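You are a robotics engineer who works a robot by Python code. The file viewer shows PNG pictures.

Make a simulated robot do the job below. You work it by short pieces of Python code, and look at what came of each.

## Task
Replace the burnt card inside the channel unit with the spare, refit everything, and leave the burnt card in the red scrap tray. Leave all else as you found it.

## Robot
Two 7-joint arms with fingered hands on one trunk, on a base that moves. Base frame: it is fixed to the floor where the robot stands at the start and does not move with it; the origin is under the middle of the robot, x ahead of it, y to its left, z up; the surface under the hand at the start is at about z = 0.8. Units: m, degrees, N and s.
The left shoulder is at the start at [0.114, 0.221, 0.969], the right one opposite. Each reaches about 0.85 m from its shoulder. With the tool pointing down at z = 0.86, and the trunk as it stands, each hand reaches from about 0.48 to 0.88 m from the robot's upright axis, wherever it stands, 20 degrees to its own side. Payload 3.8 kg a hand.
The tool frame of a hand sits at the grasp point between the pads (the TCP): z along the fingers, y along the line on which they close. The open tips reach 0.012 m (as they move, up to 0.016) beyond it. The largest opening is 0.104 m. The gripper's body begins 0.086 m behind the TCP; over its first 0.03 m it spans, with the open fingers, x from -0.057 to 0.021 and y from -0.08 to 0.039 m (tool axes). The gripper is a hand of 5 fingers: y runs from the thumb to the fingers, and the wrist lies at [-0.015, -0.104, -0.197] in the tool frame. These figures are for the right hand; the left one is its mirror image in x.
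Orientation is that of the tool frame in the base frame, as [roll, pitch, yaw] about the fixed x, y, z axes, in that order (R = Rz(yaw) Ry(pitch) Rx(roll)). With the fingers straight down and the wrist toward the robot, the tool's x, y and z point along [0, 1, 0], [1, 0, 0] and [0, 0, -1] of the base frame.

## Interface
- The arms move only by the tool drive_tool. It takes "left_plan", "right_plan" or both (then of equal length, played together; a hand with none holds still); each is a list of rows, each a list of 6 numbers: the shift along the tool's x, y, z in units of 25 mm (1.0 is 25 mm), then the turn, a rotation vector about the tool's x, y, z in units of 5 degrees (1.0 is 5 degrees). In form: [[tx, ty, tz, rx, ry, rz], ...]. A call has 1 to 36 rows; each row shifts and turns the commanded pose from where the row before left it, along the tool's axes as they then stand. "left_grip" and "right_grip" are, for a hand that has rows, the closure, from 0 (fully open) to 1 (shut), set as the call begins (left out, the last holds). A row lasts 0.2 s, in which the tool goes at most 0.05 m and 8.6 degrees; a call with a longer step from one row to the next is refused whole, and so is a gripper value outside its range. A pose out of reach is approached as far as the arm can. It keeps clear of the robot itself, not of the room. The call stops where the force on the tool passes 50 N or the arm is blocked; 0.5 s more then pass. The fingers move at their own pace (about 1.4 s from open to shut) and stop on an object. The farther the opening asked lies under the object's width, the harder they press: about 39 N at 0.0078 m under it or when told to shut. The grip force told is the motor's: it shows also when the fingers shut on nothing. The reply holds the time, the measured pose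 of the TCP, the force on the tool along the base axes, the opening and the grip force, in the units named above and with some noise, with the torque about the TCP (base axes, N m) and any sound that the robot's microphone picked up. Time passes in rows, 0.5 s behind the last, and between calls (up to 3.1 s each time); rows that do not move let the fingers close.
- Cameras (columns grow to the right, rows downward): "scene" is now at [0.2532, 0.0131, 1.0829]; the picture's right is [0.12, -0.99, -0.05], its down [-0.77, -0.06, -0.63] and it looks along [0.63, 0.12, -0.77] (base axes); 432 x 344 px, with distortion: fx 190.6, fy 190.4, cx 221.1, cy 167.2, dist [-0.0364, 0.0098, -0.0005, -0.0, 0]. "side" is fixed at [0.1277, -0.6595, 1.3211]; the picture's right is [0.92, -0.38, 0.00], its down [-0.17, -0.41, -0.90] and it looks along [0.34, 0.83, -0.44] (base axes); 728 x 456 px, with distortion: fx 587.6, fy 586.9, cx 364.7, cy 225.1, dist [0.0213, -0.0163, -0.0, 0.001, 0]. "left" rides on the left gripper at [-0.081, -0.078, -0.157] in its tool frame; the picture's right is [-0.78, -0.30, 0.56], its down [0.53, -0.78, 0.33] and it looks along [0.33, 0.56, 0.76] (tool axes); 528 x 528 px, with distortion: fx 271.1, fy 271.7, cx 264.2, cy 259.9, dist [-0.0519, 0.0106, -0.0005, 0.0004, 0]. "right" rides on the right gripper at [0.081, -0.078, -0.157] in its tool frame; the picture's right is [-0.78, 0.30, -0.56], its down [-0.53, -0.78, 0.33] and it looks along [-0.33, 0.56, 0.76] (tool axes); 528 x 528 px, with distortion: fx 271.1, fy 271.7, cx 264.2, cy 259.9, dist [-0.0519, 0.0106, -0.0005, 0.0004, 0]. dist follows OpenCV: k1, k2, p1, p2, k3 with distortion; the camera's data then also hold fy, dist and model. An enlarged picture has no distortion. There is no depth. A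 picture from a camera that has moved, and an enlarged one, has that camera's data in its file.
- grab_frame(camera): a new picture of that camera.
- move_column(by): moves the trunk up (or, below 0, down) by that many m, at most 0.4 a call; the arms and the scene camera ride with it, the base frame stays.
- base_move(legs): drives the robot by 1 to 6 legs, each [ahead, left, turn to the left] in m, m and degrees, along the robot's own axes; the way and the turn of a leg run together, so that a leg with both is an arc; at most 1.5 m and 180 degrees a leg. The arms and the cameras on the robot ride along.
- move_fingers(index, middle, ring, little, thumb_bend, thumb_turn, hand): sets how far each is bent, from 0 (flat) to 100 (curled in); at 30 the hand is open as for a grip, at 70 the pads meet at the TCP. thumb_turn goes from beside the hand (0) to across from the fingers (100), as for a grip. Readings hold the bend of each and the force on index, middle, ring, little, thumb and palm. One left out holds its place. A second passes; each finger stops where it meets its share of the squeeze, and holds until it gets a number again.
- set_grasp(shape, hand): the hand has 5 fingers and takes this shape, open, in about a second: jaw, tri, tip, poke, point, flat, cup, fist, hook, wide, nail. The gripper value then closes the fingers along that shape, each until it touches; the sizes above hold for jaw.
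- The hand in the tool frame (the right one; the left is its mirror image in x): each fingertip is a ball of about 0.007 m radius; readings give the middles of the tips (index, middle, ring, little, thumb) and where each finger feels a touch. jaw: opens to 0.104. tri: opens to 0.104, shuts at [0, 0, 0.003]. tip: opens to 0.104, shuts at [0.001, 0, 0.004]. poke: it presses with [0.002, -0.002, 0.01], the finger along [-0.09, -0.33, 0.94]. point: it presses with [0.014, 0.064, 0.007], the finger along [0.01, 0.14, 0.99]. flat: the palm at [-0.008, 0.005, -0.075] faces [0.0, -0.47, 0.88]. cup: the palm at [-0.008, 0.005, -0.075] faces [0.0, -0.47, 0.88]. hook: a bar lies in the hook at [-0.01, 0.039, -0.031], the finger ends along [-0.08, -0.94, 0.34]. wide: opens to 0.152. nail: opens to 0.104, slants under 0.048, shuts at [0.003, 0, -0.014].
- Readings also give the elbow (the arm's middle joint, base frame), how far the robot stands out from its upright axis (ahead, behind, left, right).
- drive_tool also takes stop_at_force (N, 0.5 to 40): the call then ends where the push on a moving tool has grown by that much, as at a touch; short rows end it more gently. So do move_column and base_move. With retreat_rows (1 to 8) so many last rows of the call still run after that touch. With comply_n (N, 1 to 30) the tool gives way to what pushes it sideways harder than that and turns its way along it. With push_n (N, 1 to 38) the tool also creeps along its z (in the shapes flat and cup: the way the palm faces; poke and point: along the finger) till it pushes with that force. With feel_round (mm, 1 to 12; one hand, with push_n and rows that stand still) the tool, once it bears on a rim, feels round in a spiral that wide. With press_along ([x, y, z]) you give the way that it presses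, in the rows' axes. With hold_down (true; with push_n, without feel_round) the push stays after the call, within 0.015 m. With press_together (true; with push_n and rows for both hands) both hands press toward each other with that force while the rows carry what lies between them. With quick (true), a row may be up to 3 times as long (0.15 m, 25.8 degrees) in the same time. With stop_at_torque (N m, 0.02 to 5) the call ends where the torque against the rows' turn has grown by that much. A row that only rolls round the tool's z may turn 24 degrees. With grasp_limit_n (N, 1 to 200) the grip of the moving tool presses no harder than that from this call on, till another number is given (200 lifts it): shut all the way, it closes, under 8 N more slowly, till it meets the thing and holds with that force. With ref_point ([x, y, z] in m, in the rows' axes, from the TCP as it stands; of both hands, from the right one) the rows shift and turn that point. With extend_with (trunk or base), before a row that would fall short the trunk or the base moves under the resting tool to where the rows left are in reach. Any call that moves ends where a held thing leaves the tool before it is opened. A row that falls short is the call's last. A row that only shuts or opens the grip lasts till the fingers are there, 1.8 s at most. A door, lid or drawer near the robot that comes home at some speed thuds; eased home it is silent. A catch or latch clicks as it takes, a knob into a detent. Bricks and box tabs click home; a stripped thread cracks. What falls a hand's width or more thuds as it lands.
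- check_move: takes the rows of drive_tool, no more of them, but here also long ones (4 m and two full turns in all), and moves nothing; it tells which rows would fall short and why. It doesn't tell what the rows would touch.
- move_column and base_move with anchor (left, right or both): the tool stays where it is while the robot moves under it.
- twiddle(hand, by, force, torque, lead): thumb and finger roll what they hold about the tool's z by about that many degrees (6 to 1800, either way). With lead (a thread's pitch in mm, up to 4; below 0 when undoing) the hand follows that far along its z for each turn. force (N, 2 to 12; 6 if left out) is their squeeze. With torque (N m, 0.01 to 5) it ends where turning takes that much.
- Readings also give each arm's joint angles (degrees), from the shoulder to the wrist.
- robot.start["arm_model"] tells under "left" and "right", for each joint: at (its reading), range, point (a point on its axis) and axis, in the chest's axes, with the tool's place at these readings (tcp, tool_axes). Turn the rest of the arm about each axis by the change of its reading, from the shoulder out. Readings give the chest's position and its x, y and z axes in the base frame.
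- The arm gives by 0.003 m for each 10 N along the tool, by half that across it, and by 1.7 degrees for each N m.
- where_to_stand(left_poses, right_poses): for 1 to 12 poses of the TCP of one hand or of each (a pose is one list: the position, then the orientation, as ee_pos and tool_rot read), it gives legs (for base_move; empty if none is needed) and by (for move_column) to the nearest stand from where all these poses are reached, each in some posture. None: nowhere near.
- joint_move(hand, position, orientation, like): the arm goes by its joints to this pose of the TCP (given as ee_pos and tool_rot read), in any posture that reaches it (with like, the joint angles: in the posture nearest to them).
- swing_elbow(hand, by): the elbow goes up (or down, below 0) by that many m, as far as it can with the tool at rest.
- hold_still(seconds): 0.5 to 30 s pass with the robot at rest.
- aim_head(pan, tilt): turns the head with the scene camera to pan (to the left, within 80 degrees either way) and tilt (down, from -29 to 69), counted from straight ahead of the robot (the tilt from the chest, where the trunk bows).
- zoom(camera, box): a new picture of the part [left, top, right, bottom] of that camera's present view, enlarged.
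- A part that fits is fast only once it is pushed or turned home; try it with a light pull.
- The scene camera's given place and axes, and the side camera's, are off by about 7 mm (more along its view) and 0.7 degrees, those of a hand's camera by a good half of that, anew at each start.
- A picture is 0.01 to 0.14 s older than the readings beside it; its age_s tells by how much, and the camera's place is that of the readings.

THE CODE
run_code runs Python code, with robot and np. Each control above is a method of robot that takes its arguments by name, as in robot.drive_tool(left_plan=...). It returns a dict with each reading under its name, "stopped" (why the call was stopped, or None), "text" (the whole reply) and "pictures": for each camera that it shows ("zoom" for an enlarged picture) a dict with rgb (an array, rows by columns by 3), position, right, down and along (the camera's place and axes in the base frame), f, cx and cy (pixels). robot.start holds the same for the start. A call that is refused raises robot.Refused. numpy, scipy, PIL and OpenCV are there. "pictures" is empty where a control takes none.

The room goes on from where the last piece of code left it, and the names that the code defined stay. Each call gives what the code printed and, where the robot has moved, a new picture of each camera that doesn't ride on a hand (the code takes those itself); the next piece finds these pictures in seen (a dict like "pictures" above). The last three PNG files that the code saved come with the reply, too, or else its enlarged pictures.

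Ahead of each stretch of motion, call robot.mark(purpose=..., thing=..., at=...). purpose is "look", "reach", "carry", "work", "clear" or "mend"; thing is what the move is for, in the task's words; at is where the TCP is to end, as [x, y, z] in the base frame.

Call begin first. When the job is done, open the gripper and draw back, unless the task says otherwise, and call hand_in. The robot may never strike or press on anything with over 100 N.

Request:
begin()

```text
The code runs in /workdir/runs/start0.
clock: 0.0
left_ee_pos: [0.3658, 0.3569, 1.1243]
left_tool_rot: [-179.9, 0.0, 90.0]
left_contact_force: [-0.1, -0.2, 0.3]
left_ft_torque: [-0.01, 0.0, -0.01]
left_finger_gap: 0.1036
left_finger_force: 0.0
left_shape: jaw
left_bend: [30.0, 30.0, 30.0, 30.0, 30.0, 97.0]
left_finger forces: [0.1, 0.0, 0.1, 0.0, 0.1, 0.0]
left_fingertips: [[-0.0062, 0.0584, 0.0029], [0.0109, 0.0598, 0.0035], [0.0275, 0.0605, -0.0001], [0.0423, 0.0576, -0.019], [-0.0004, -0.059, 0.0024]]
left_joint angles: [36.4, 103.2, 48.3, 108.5, 110.8, -109.4, 29.9]
left_elbow: [0.1103, 0.5001, 1.0596]
right_ee_pos: [0.592, -0.0748, 1.0805]
right_tool_rot: [179.9, 0.0, 90.0]
right_contact_force: [0.7, 0.4, -0.2]
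right_ft_torque: [-0.01, -0.01, 0.01]
right_finger_gap: 0.1035
right_finger_force: 0.0
right_shape: jaw
right_bend: [30.0, 30.0, 30.0, 30.0, 30.0, 97.0]
right_finger forces: [0.1, 0.0, 0.1, 0.1, 0.0, 0.0]
right_fingertips: [[0.0056, 0.0576, 0.0028], [-0.0107, 0.0591, 0.004], [-0.0281, 0.0583, 0.0], [-0.0429, 0.0571, -0.0193], [-0.0006, -0.0587, 0.0023]]
right_joint angles: [130.1, 24.3, -60.2, 83.7, -110.3, 108.9, -128.5]
right_elbow: [0.3741, -0.3166, 1.0694]
trunk travel left (down, up): [-0.075, 0.381]
robot x, y, heading: [0.0026, 0.0011, 0.1]
stands out: [0.668, 0.316, 0.571, 0.396]
chest position: [0.0772, 0.0005, 0.9835]
chest axes: [[0.9295, 0.0, -0.3689], [0.0, 1.0, -0.0001], [0.3689, 0.0001, 0.9295]]
head pan, tilt: [7.6, 29.1]
at 0 s; pictures: scene, side
```

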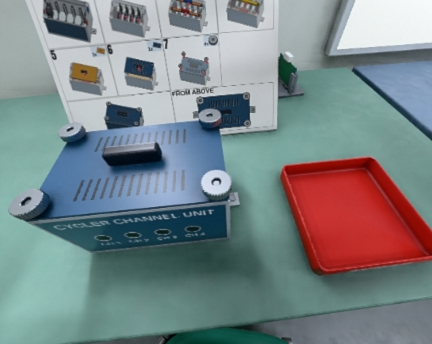

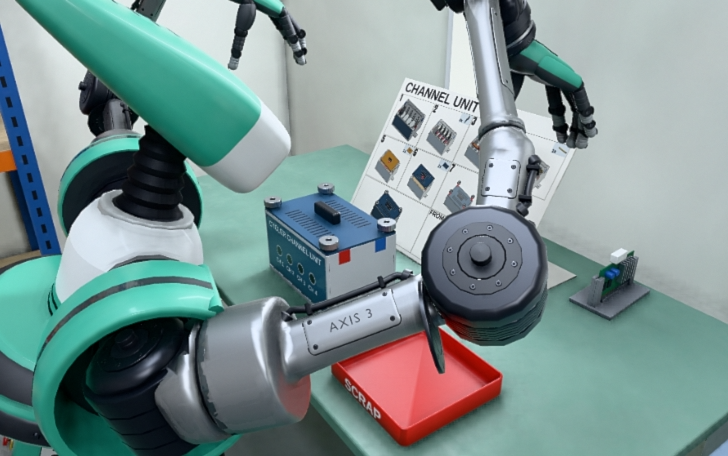

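```python
import numpy as np, cv2
from PIL import Image
def save(p,name,scale=1):
    im=Image.fromarray(p['rgb'] if isinstance(p,dict) else p)
    if scale!=1: im=im.resize((int(im.width*scale),int(im.height*scale)),Image.LANCZOS)
    im.save(name)
print(robot.start.keys())
for k,p in robot.start['pictures'].items(): print(k,{a:b for a,b in p.items() if a!='rgb'})
z=robot.zoom(camera='scene',box=[30,0,290,140]); save(z['pictures']['zoom'],'a.png')
print({a:(b if a!='rgb' else b.shape) for a,b in z['pictures']['zoom'].items()})
z=robot.zoom(camera='side',box=[340,70,580,270]); save(z['pictures']['zoom'],'b.png')
z=robot.zoom(camera='scene',box=[0,90,260,270]); save(z['pictures']['zoom'],'c.png')
print(robot.start['arm_model'])
```

```text
dict_keys(['stopped', 'text', 'clock', 'left_ee_pos', 'left_tool_rot', 'left_contact_force', 'left_ft_torque', 'left_finger_gap', 'left_finger_force', 'left_shape', 'left_bend', 'left_finger forces', 'left_fingertips', 'left_joint angles', 'left_elbow', 'right_ee_pos', 'right_tool_rot', 'right_contact_force', 'right_ft_torque', 'right_finger_gap', 'right_finger_force', 'right_shape', 'right_bend', 'right_finger forces', 'right_fingertips', 'right_joint angles', 'right_elbow', 'trunk travel left (down, up)', 'robot x, y, heading', 'stands out', 'chest position', 'chest axes', 'head pan, tilt', 'pictures', 'arm_model'])
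scene {'position': array([0.2532, 0.0131, 1.0829]), 'right': array([ 0.1235, -0.9911, -0.0489]), 'down': array([-0.77  , -0.0646, -0.6348]), 'along': array([ 0.626 ,  0.1161, -0.7711]), 'f': 190.6, 'cx': 221.1, 'cy': 167.2, 'fy': 190.4, 'dist': array([-0.0364,  0.0098, -0.0005, -0.    ,  0.    ]), 'model': 'radial', 'age_s': 0.107}
right {'position': array([0.5129, 0.0086, 1.2391]), 'right': array([ 0.2966, -0.776 ,  0.5567]), 'down': array([-0.7757, -0.5357, -0.3335]), 'along': array([ 0.557 , -0.3329, -0.7609]), 'f': 271.1, 'cx': 264.2, 'cy': 259.9, 'fy': 271.7, 'dist': array([-0.0519,  0.0106, -0.0005,  0.0004,  0.    ]), 'model': 'radial', 'age_s': 0.11}
left {'position': array([0.2879, 0.2738, 1.2821]), 'right': array([-0.2969, -0.7755, -0.5572]), 'down': array([-0.7768,  0.5355, -0.3315]), 'along': array([ 0.5554,  0.3344, -0.7614]), 'f': 271.1, 'cx': 264.2, 'cy': 259.9, 'fy': 271.7, 'dist': array([-0.0519,  0.0106, -0.0005,  0.0004,  0.    ]), 'model': 'radial', 'age_s': 0.105}
side {'position': array([ 0.1277, -0.6595,  1.3211]), 'right': array([ 0.9244, -0.3814,  0.    ]), 'down': array([-0.1693, -0.4103, -0.8961]), 'along': array([ 0.3418,  0.8284, -0.4438]), 'f': 587.6, 'cx': 364.7, 'cy': 225.1, 'fy': 586.9, 'dist': array([ 0.0213, -0.0163, -0.    ,  0.001 ,  0.    ]), 'model': 'radial', 'age_s': 0.127}
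{'position': array([0.2532, 0.0131, 1.0829]), 'right': array([ 0.1235, -0.9911, -0.0489]), 'down': array([-0.77  , -0.0646, -0.6348]), 'along': array([ 0.626 ,  0.1161, -0.7711]), 'f': 307.1, 'cx': 318.2, 'cy': 296.6, 'age_s': 0.107, 'rgb': (343, 432, 3)}
{'left': {'at': [36.44, 103.25, 48.3, 108.5, 110.84, -109.39, 29.93], 'range': [[-66.0, 170.0], [-23.0, 147.0], [-147.0, 147.0], [2.0, 144.0], [-164.0, 164.0], [-115.0, 115.0], [-172.0, 172.0]], 'point': [[0.0396, 0.152, 0.0002], [0.0396, 0.221, 0.0002], [0.0277, 0.3063, 0.0163], [0.0029, 0.5002, 0.083], [0.0148, 0.4764, 0.1888], [0.0463, 0.3714, 0.3829], [0.0933, 0.3713, 0.3543]], 'axis': [[0.0, -1.0, -0.0001], [0.8043, 0.0, 0.5942], [0.1362, -0.9734, -0.1844], [0.9853, 0.1525, -0.0772], [-0.1412, 0.4711, -0.8707], [-0.2604, -0.8662, -0.4265], [-0.8541, 0.0006, 0.5202]], 'slides': [False, False, False, False, False, False, False], 'tcp': [0.2162, 0.3563, 0.2382], 'tool_axes': [[0.001, 1.0, 0.0004], [0.9294, -0.0011, 0.369], [0.369, 0.0, -0.9294]]}, 'right': {'at': [130.08, 24.27, -60.16, 83.69, -110.26, 108.93, -128.46], 'range': [[-66.0, 170.0], [-23.0, 147.0], [-147.0, 147.0], [2.0, 144.0], [-164.0, 164.0], [-115.0, 115.0], [-172.0, 172.0]], 'point': [[0.0396, -0.1522, 0.0001], [0.0396, -0.2212, 0.0001], [0.1007, -0.2572, 0.0516], [0.2418, -0.3178, 0.1897], [0.2655, -0.2547, 0.2754], [0.272, -0.0895, 0.4251], [0.319, -0.0895, 0.3965]], 'axis': [[0.0, -1.0, -0.0001], [0.6442, 0.0001, -0.7649], [0.6973, -0.411, 0.5872], [-0.7152, -0.4537, 0.5317], [0.029, 0.7408, 0.6711], [-0.4075, 0.6219, -0.6688], [0.854, 0.0001, -0.5203]], 'slides': [False, False, False, False, False, False, False], 'tcp': [0.4418, -0.0745, 0.2803], 'tool_axes': [[-0.0001, 1.0, 0.0], [0.9295, 0.0001, 0.3689], [0.3689, 0.0, -0.9295]]}}
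at 0 s; pictures: a.png, b.png, c.png
```

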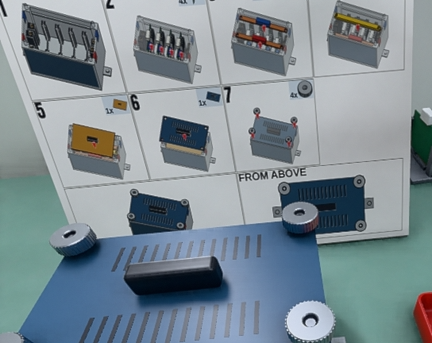

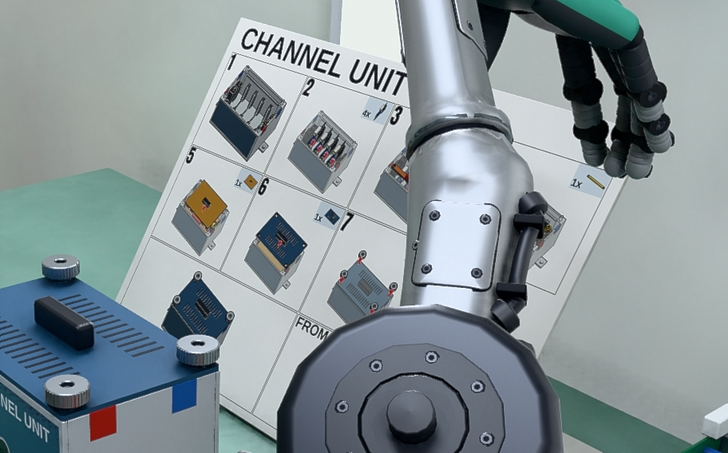

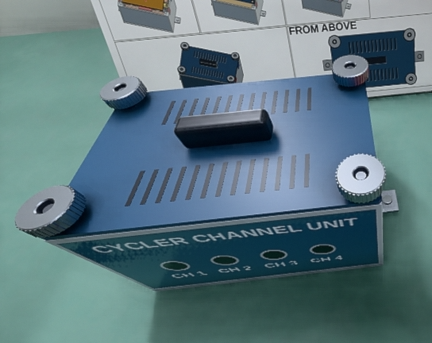

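```python
l=robot.grab_frame(camera='left')['pictures']['left']; save(l,'a.png',1.7)
r=robot.grab_frame(camera='right')['pictures']['right']; save(r,'b.png',1.7)
L0,R0=l,r
```

```text
at 0 s; pictures: a.png, b.png
```

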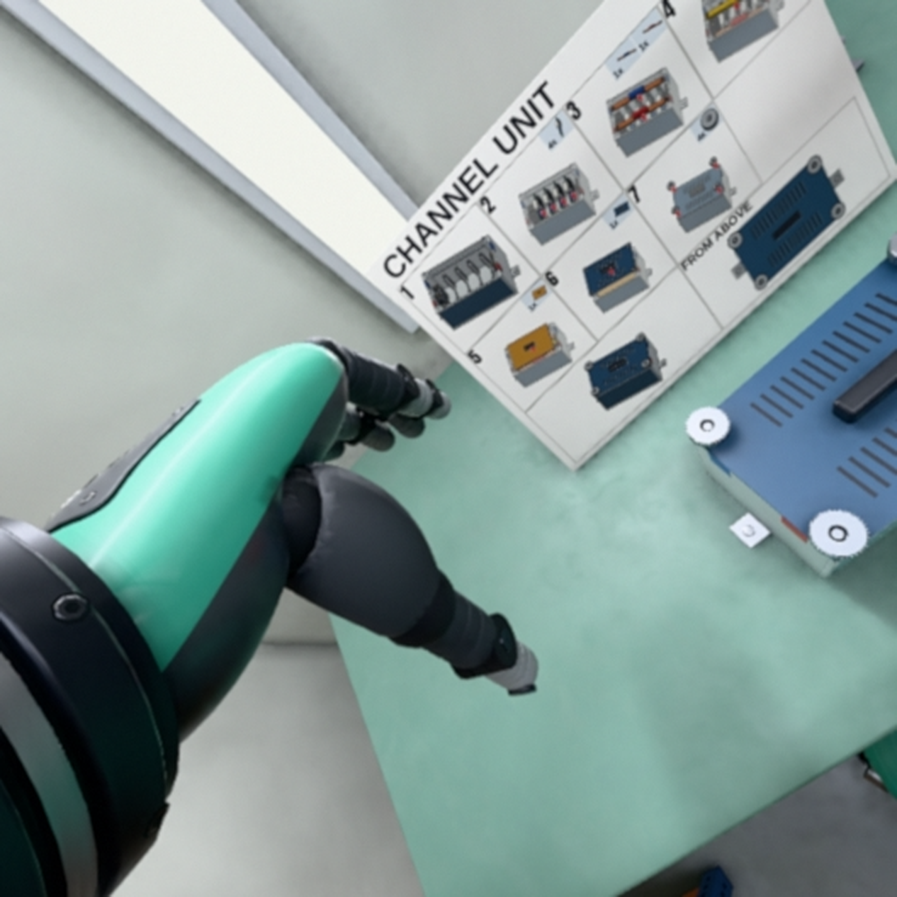

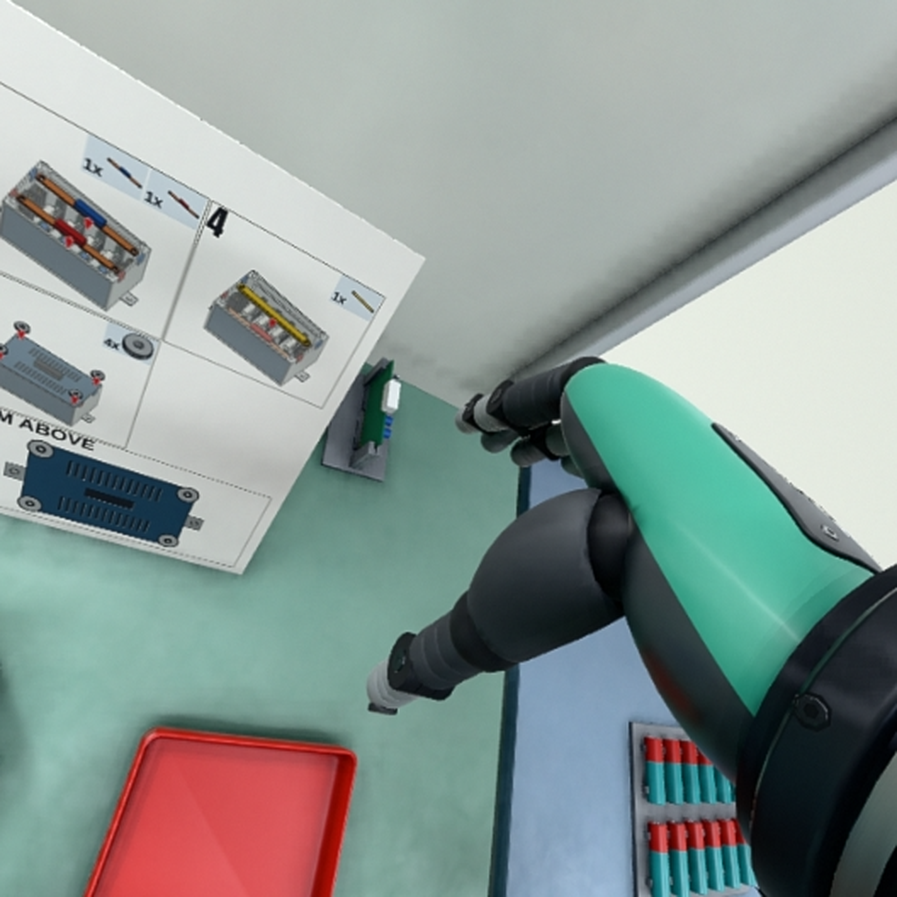

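```python
def zm(cam,box,name=None,scale=1):
    p=robot.zoom(camera=cam,box=[int(round(b)) for b in box])['pictures']['zoom']
    if name: save(p,name,scale)
    return p
zm('left',[230,115,320,205],'a.png',1.7)
zm('left',[285,60,375,150],'b.png',1.7)
zm('right',[0,75,130,205],'c.png',1.7)
```

```text
at 0 s; pictures: a.png, b.png, c.png
```

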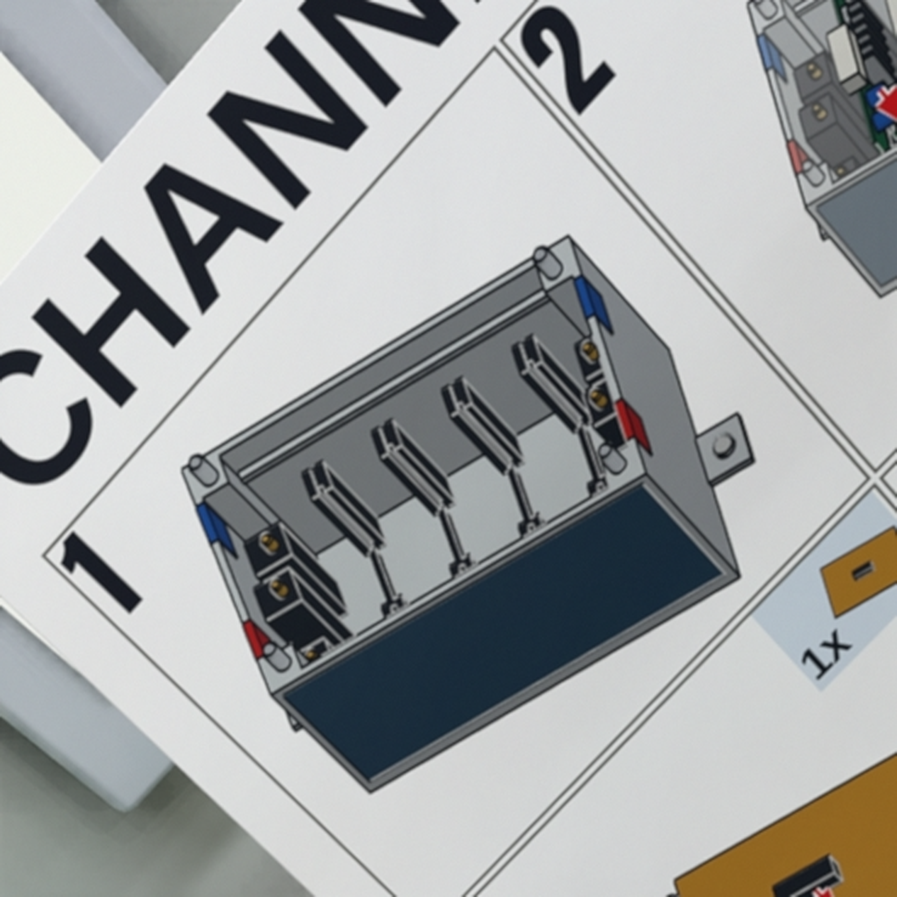

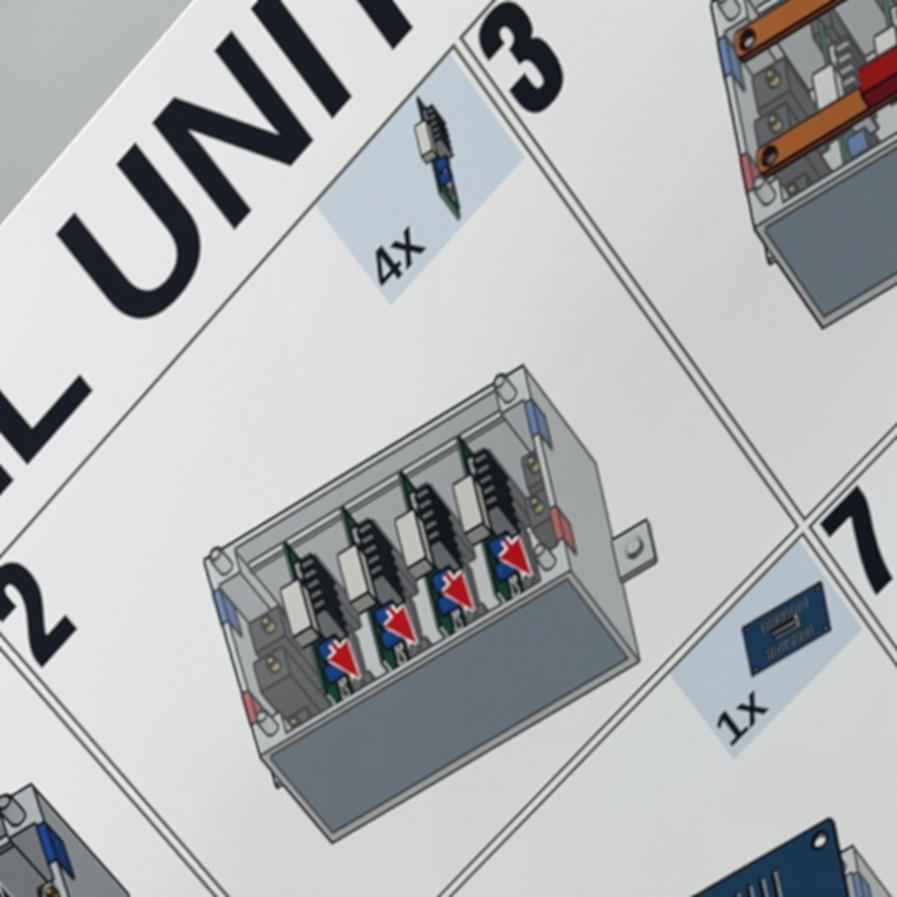

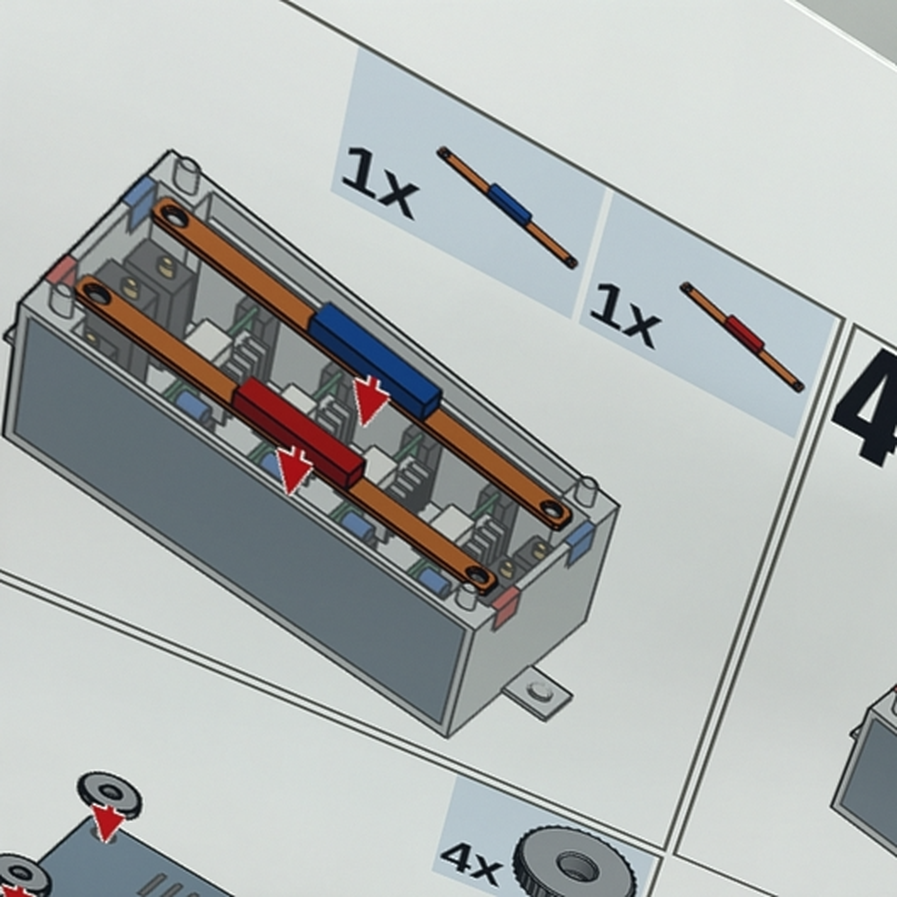

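```python
zm('right',[110,135,230,255],'a.png',1.7)
zm('right',[175,200,265,290],'b.png',1.7)
zm('side',[550,235,670,325],'c.png',1.3)
```

```text
at 0 s; pictures: a.png, b.png, c.png
```

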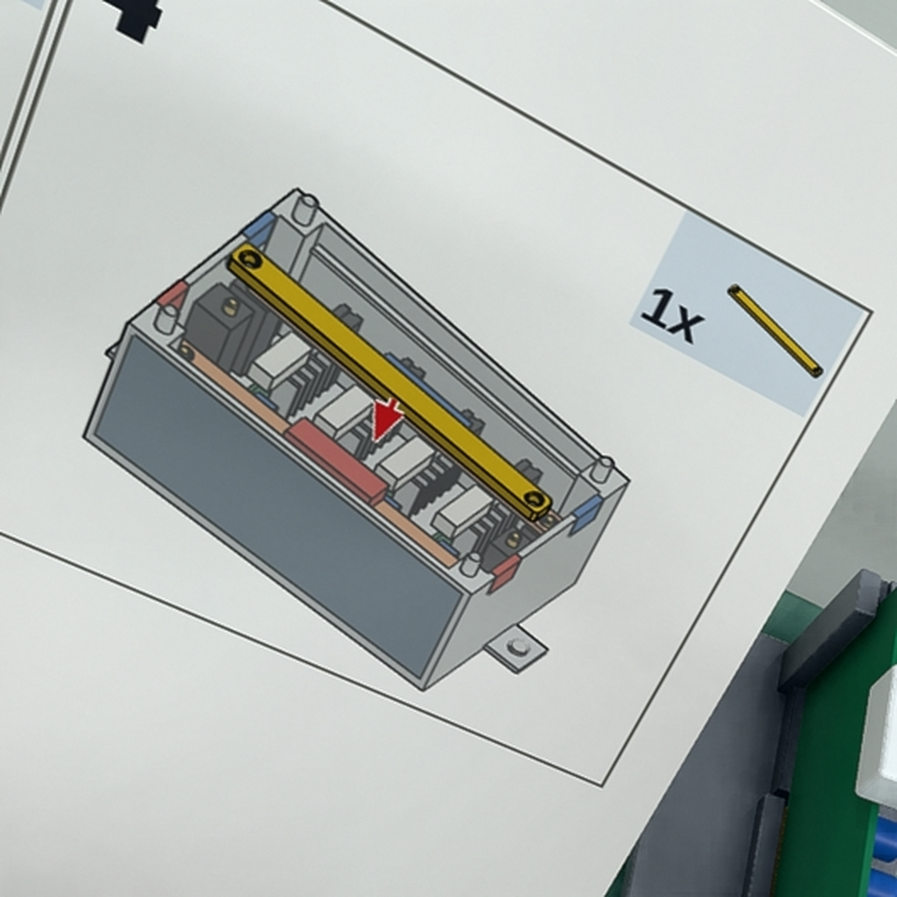

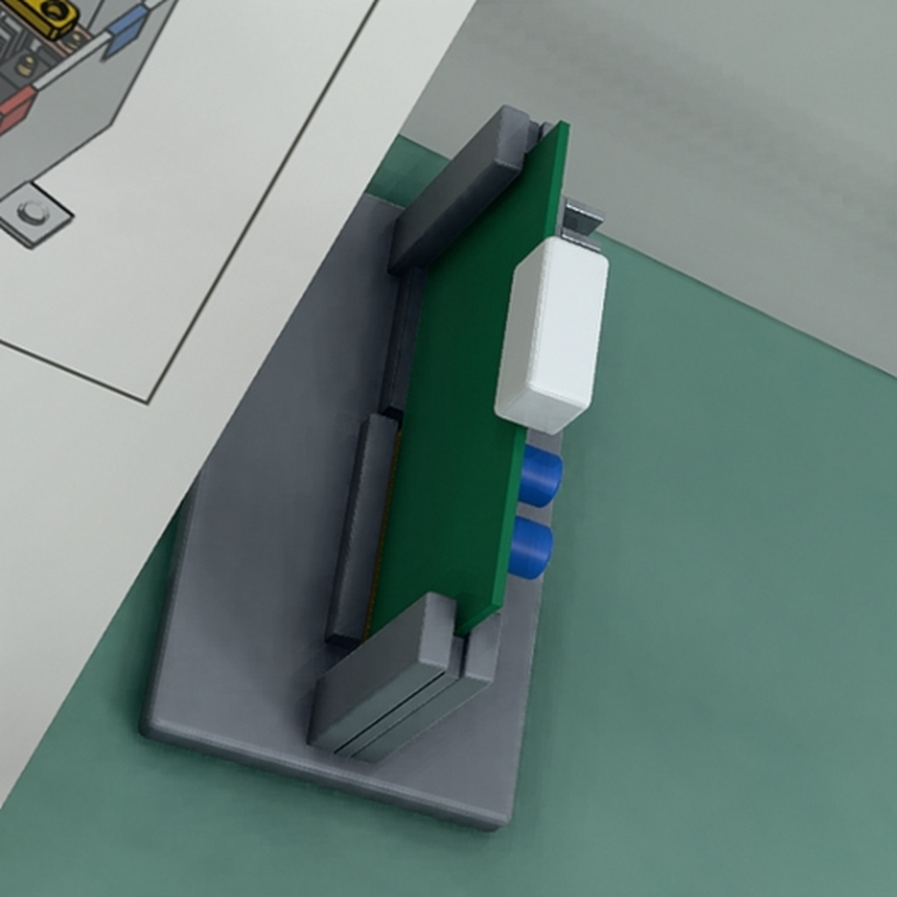

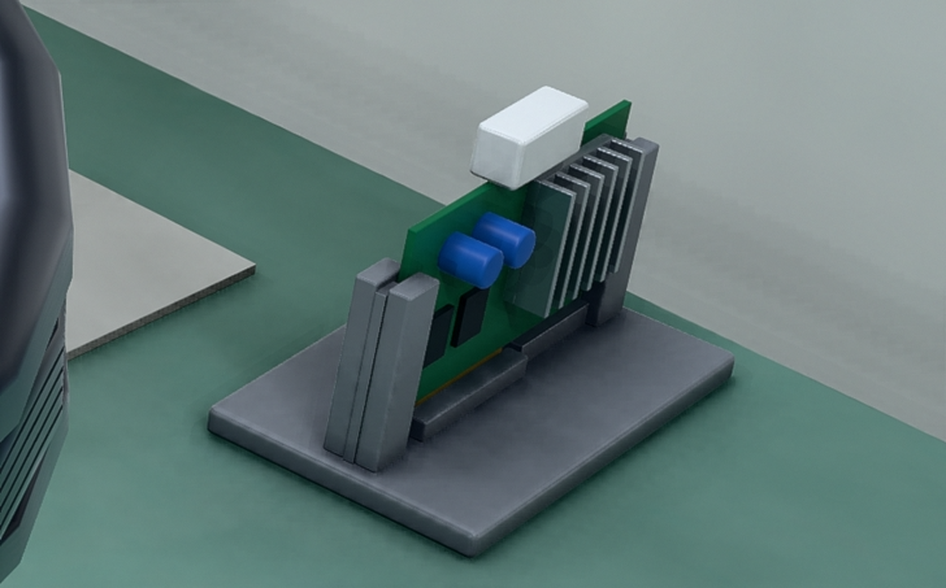

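```python
zm('left',[270,160,360,250],'a.png',1.7)
zm('left',[325,105,415,195],'b.png',1.7)
zm('left',[380,50,470,140],'c.png',1.7)
```

```text
at 0 s; pictures: a.png, b.png, c.png
```

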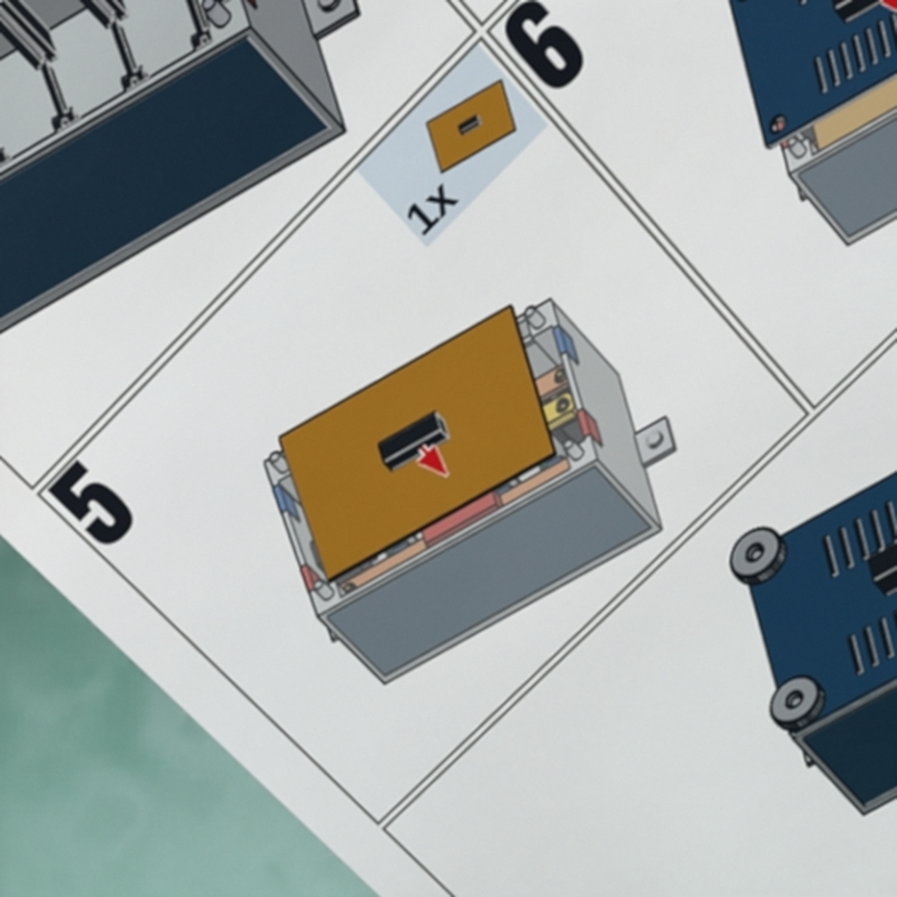

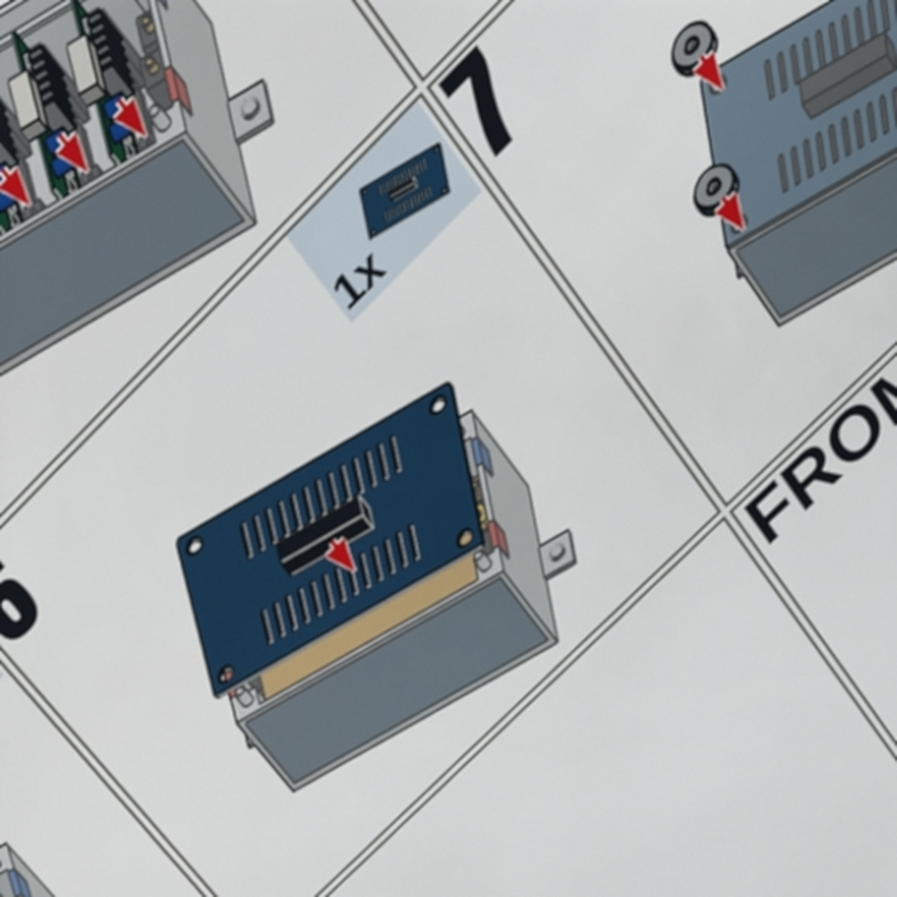

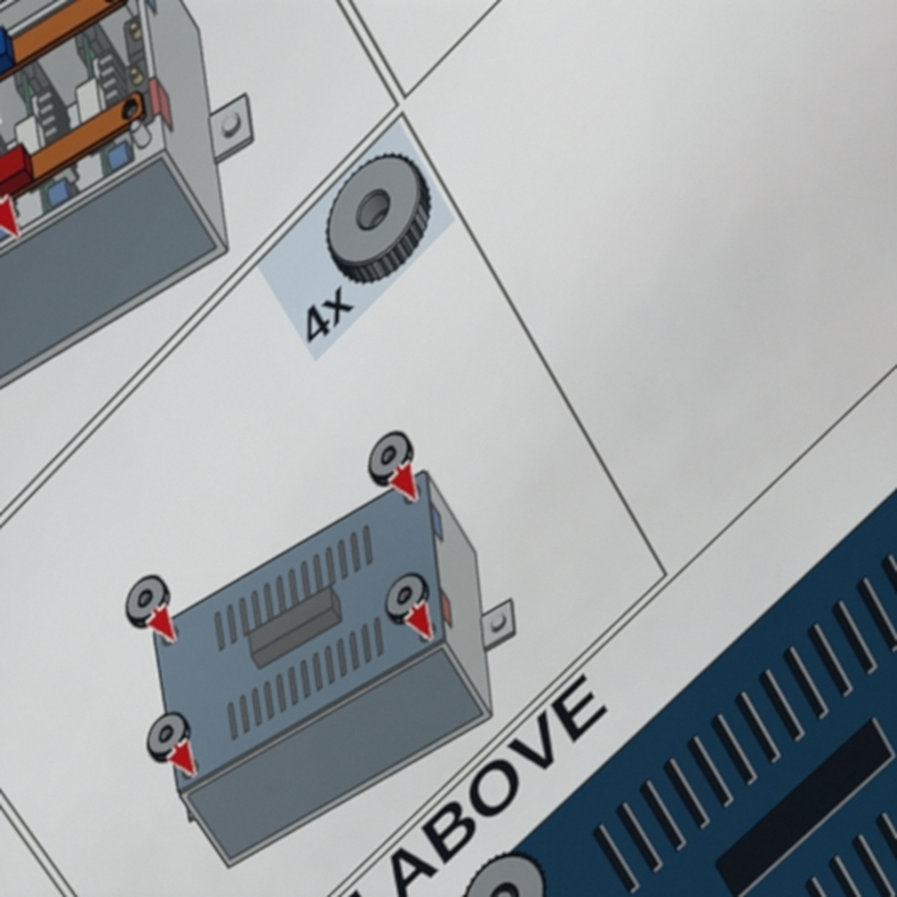

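```python
S1=zm('side',[240,170,430,310],'a.png',1.5)
L1=zm('left',[388,210,528,350],'b.png',1.7)
C1=zm('scene',[170,140,270,220],'c.png',2)
```

```text
at 0 s; pictures: a.png, b.png, c.png
```

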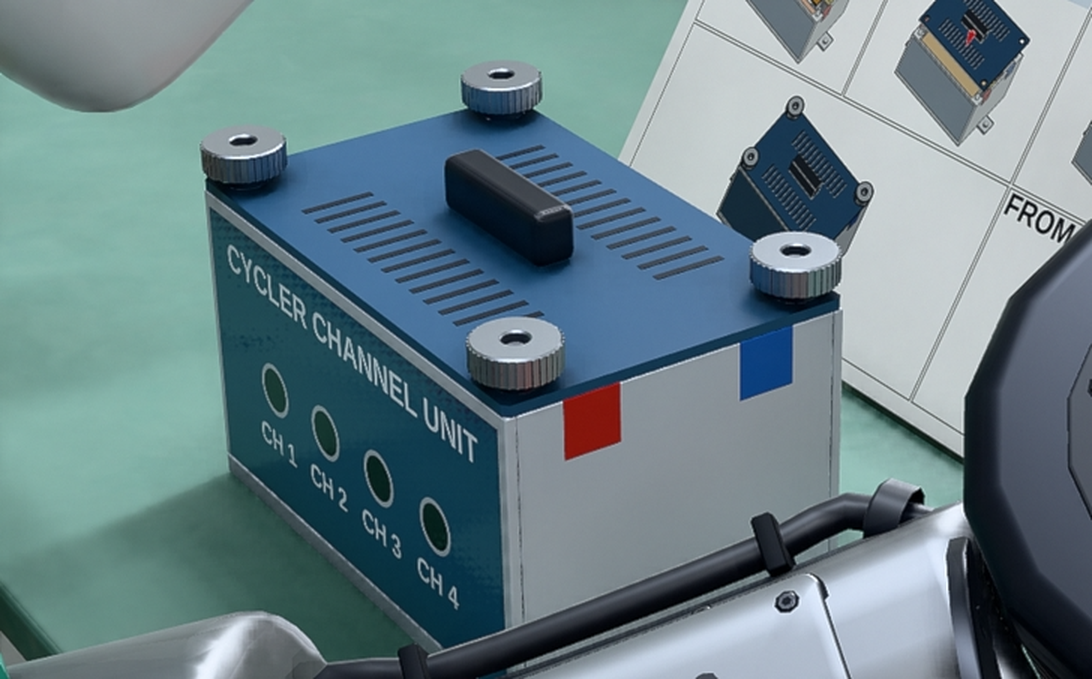

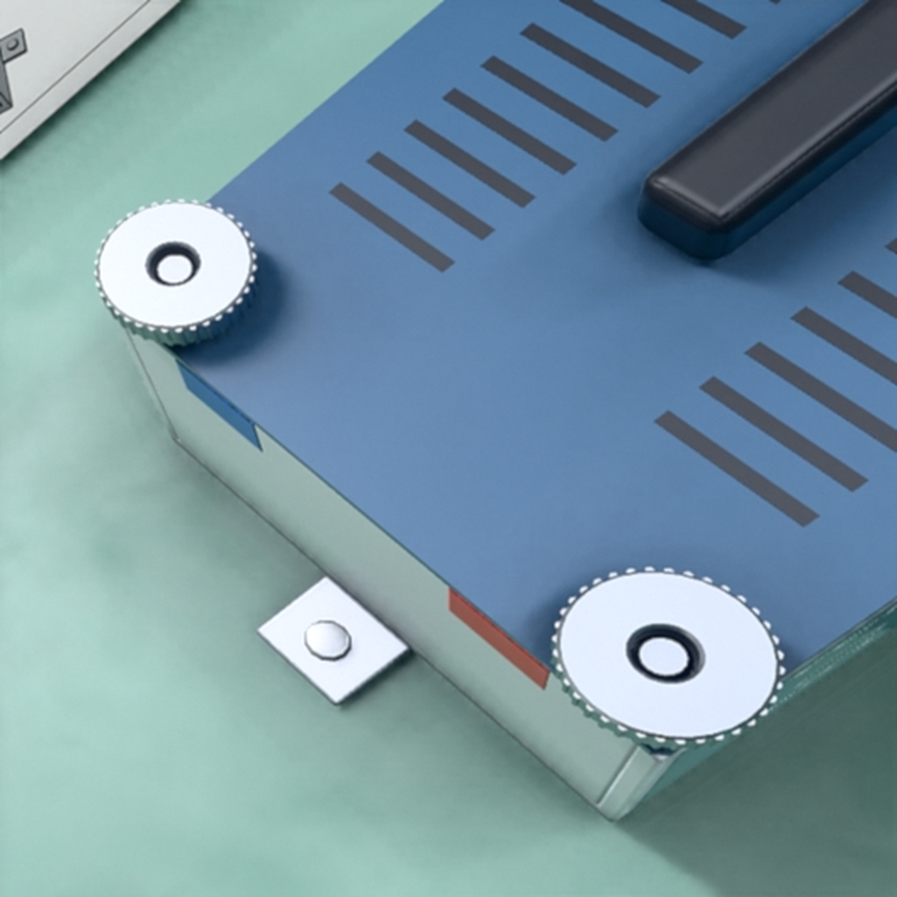

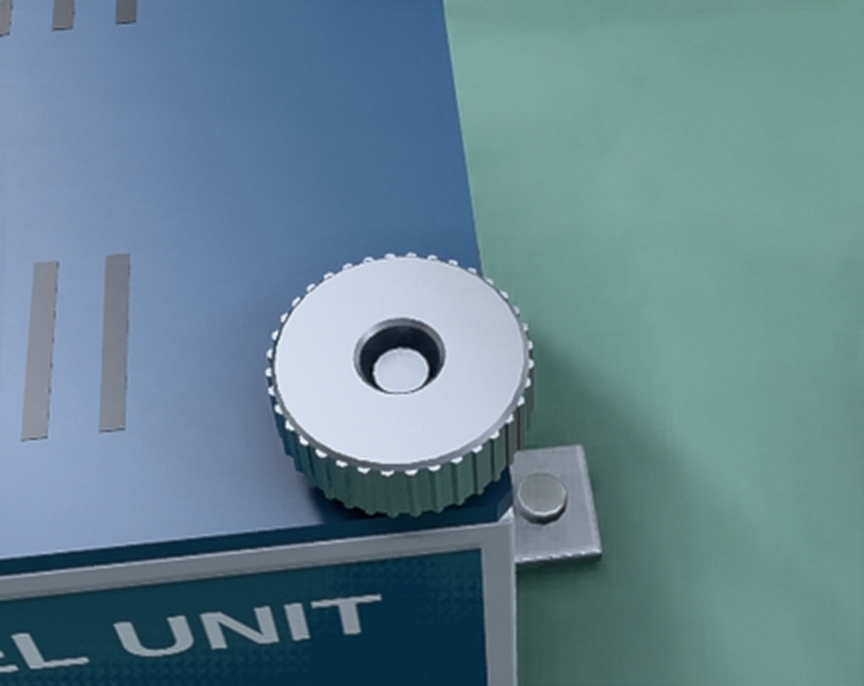

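```python
from scipy.spatial.transform import Rotation as Rot
from scipy.optimize import least_squares
np.set_printoptions(precision=4,suppress=True,linewidth=160)
def Kd(p):
    K=np.array([[p['f'],0,p['cx']],[0,p.get('fy',p['f']),p['cy']],[0,0,1.]])
    d=np.array(p['dist'],float) if 'dist' in p and p['dist'] is not None else np.zeros(5)
    return K,d
def Rc(p):
    M=np.stack([p['right'],p['down'],p['along']],1).astype(float)
    U,_,Vt=np.linalg.svd(M); return U@Vt
def ray(p,u,v):
    K,d=Kd(p)
    x=cv2.undistortPointsIter(np.array([[[u,v]]],float),K,d,None,None,(3,50,1e-9))[0,0]
    r=Rc(p)@np.array([x[0],x[1],1.]); return np.array(p['position'],float),r/np.linalg.norm(r)
def onz(p,u,v,z):
    o,r=ray(p,u,v); return o+r*(z-o[2])/r[2]
def proj(p,X):
    K,d=Kd(p); X=np.atleast_2d(np.array(X,float)); Y=(X-np.array(p['position']))@Rc(p)
    return cv2.projectPoints(Y,np.zeros(3),np.zeros(3),K,d)[0][:,0]
def tri(obs):
    A=np.zeros((3,3));b=np.zeros(3);rs=[]
    for p,u,v in obs:
        o,r=ray(p,u,v);M=np.eye(3)-np.outer(r,r);A+=M;b+=M@o;rs.append((o,M))
    X=np.linalg.solve(A,b); return X,[round(float(np.linalg.norm(M@(X-o)))*1000,1) for o,M in rs]
def s(p,u,v,k): return (p,(u+.5)/k-.5,(v+.5)/k-.5)
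C2=zm('scene',[0,170,70,230],'a.png',2)
C3=zm('scene',[40,110,110,160],'b.png',2)
C4=zm('scene',[175,95,245,145],'c.png',2)
for p in (S1,L1,C1,C2,C3,C4): print(p['rgb'].shape,p['f'],p['cx'],p['cy'])
```

```text
(453, 728, 3) 1901.4 460.1 178.3
(528, 528, 3) 947.3 -437.2 189.7
(343, 432, 3) 813.3 220.8 116.3
(343, 432, 3) 1050.5 1270.7 -16.1
(343, 432, 3) 1116.5 1090.1 364.7
(343, 432, 3) 1169.2 284.4 462.7
at 0 s; pictures: a.png, b.png, c.png
```

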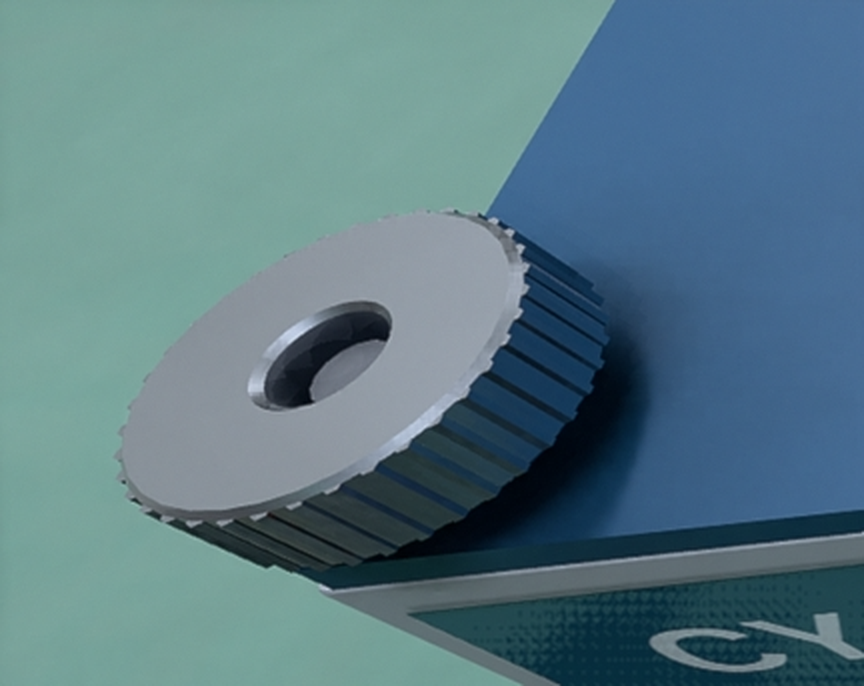

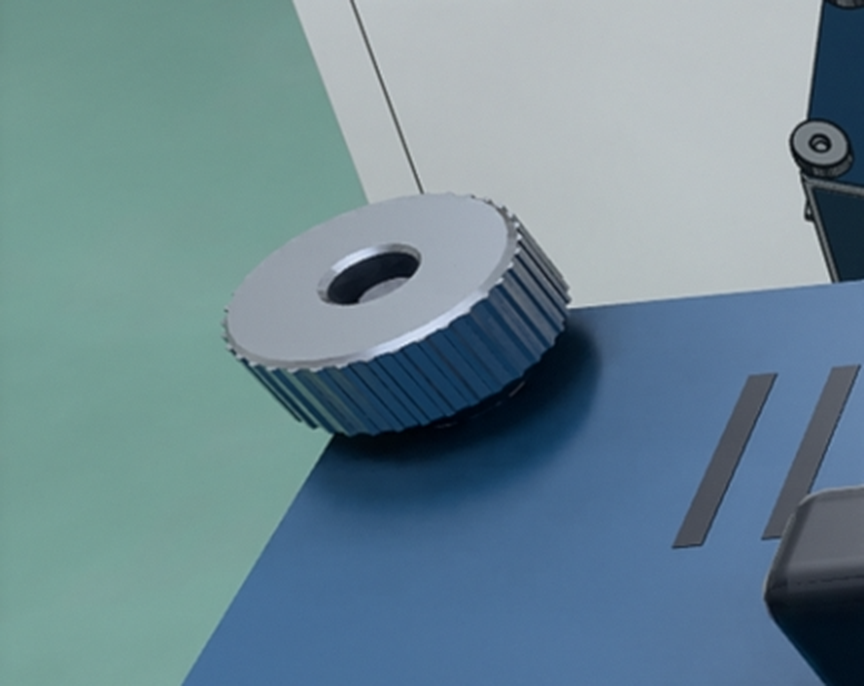

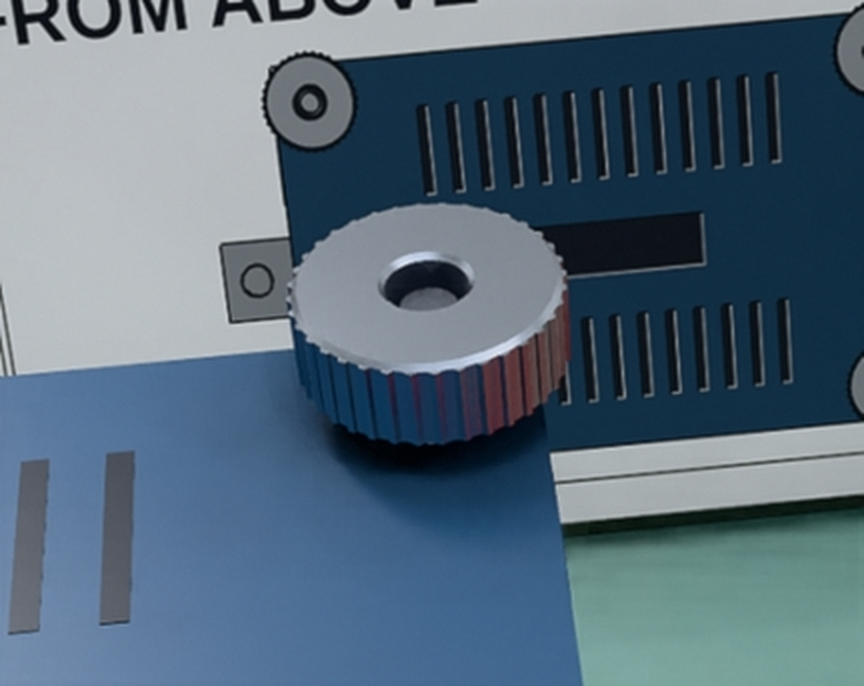

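```python
obsN={'FR':[s(C1,400,355,2),s(S1,516,338,1.5)],
'FL':[s(C2,320,356,2),s(S1,243,141,1.5),s(L1,666,653,1.7)],
'BL':[s(C3,370,274,2),s(S1,501,74,1.5),s(L1,174,264,1.7)],
'BR':[s(C4,427,281,2),s(S1,796,250,1.5)]}
N={}
for k,o in obsN.items():
    N[k],e=tri(o); print(k,N[k],e)
    if len(o)==3: print('   ',tri(o[:2]),tri(o[1:]),tri([o[0],o[2]]))
for a,b in (('FR','FL'),('BR','BL'),('FR','BR'),('FL','BL')): print(a,b,np.linalg.norm(N[a]-N[b]),N[b]-N[a])
print('tab screw',tri([s(C1,542,495,2),s(C1,542,495,2),s(S1,0,0,1)]) if 0 else '')
sc=robot.start['pictures']['scene']; sd=robot.start['pictures']['side']
save(sc,'a.png',2.3); save(sd,'b.png',1.6)
# top-down map
def topmap(p,z=0.8,x0=0.15,x1=1.05,y0=-0.5,y1=0.75,res=0.001):
    xs=np.arange(x1,x0,-res); ys=np.arange(y1,y0,-res)
    X,Y=np.meshgrid(xs,ys,indexing='ij'); P=np.stack([X,Y,np.full_like(X,z)],-1).reshape(-1,3)
    Q=(P-np.array(p['position']))@Rc(p); K,d=Kd(p)
    xn=Q[:,0]/Q[:,2];yn=Q[:,1]/Q[:,2];r2=xn*xn+yn*yn
    f=1+d[0]*r2+d[1]*r2*r2
    u=K[0,0]*(xn*f+2*d[2]*xn*yn+d[3]*(r2+2*xn*xn))+K[0,2];v=K[1,1]*(yn*f+d[2]*(r2+2*yn*yn)+2*d[3]*xn*yn)+K[1,2]
    bad=(Q[:,2]<0.01)|(r2>4);u[bad]=-9;v[bad]=-9
    im=cv2.remap(p['rgb'],u.reshape(X.shape).astype('f4'),v.reshape(X.shape).astype('f4'),cv2.INTER_CUBIC)
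    return im
def grid(im,x0,x1,y0,y1,res,step=0.1):
    im=im.copy()
    for x in np.arange(np.ceil(x0/step)*step,x1,step):
        r=int(round((x1-x)/res)); cv2.line(im,(0,r),(im.shape[1],r),(255,255,0),1); cv2.putText(im,'%.3g'%x,(2,r-2),0,0.45,(255,255,0),1)
    for y in np.arange(np.ceil(y0/step)*step,y1,step):
        c=int(round((y1-y)/res)); cv2.line(im,(c,0),(c,im.shape[0]),(255,255,0),1); cv2.putText(im,'%.3g'%round(y,4),(c+2,12),0,0.45,(255,255,0),1)
    return im
a=topmap(L0);b=topmap(R0);c=topmap(sc)
m=np.where((c.sum(2)>0)[...,None],c,a); m[:,:560]=a[:,:560]; m[:450,800:]=b[:450,800:]
save(grid(m,0.15,1.05,-0.5,0.75,0.001),'c.png')
```

```text
FR [0.3591 0.0384 0.9335] [2.1, 2.1]
FL [0.3211 0.2132 0.9345] [6.4, 3.7, 3.1]
    (array([0.3264, 0.2392, 0.9196]), [3.9, 3.9]) (array([0.3241, 0.2117, 0.9328]), [0.0, 0.0]) (array([0.3192, 0.2135, 0.9374]), [4.5, 4.5])
BL [0.4211 0.2345 0.936 ] [5.1, 3.7, 2.2]
    (array([0.4318, 0.2576, 0.9239]), [1.3, 1.3]) (array([0.4232, 0.2324, 0.9337]), [0.2, 0.2]) (array([0.4181, 0.2343, 0.9405]), [2.6, 2.6])
BR [0.4607 0.0616 0.9344] [0.3, 0.3]
FR FL 0.1789022290683682 [-0.038   0.1748  0.001 ]
BR BL 0.17741905193761115 [-0.0396  0.1729  0.0015]
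FR BR 0.10421666430786737 [0.1016 0.0232 0.001 ]
FL BL 0.1022361779735346 [0.1    0.0213 0.0015]
tab screw
at 0 s; pictures: a.png, b.png, c.png
```

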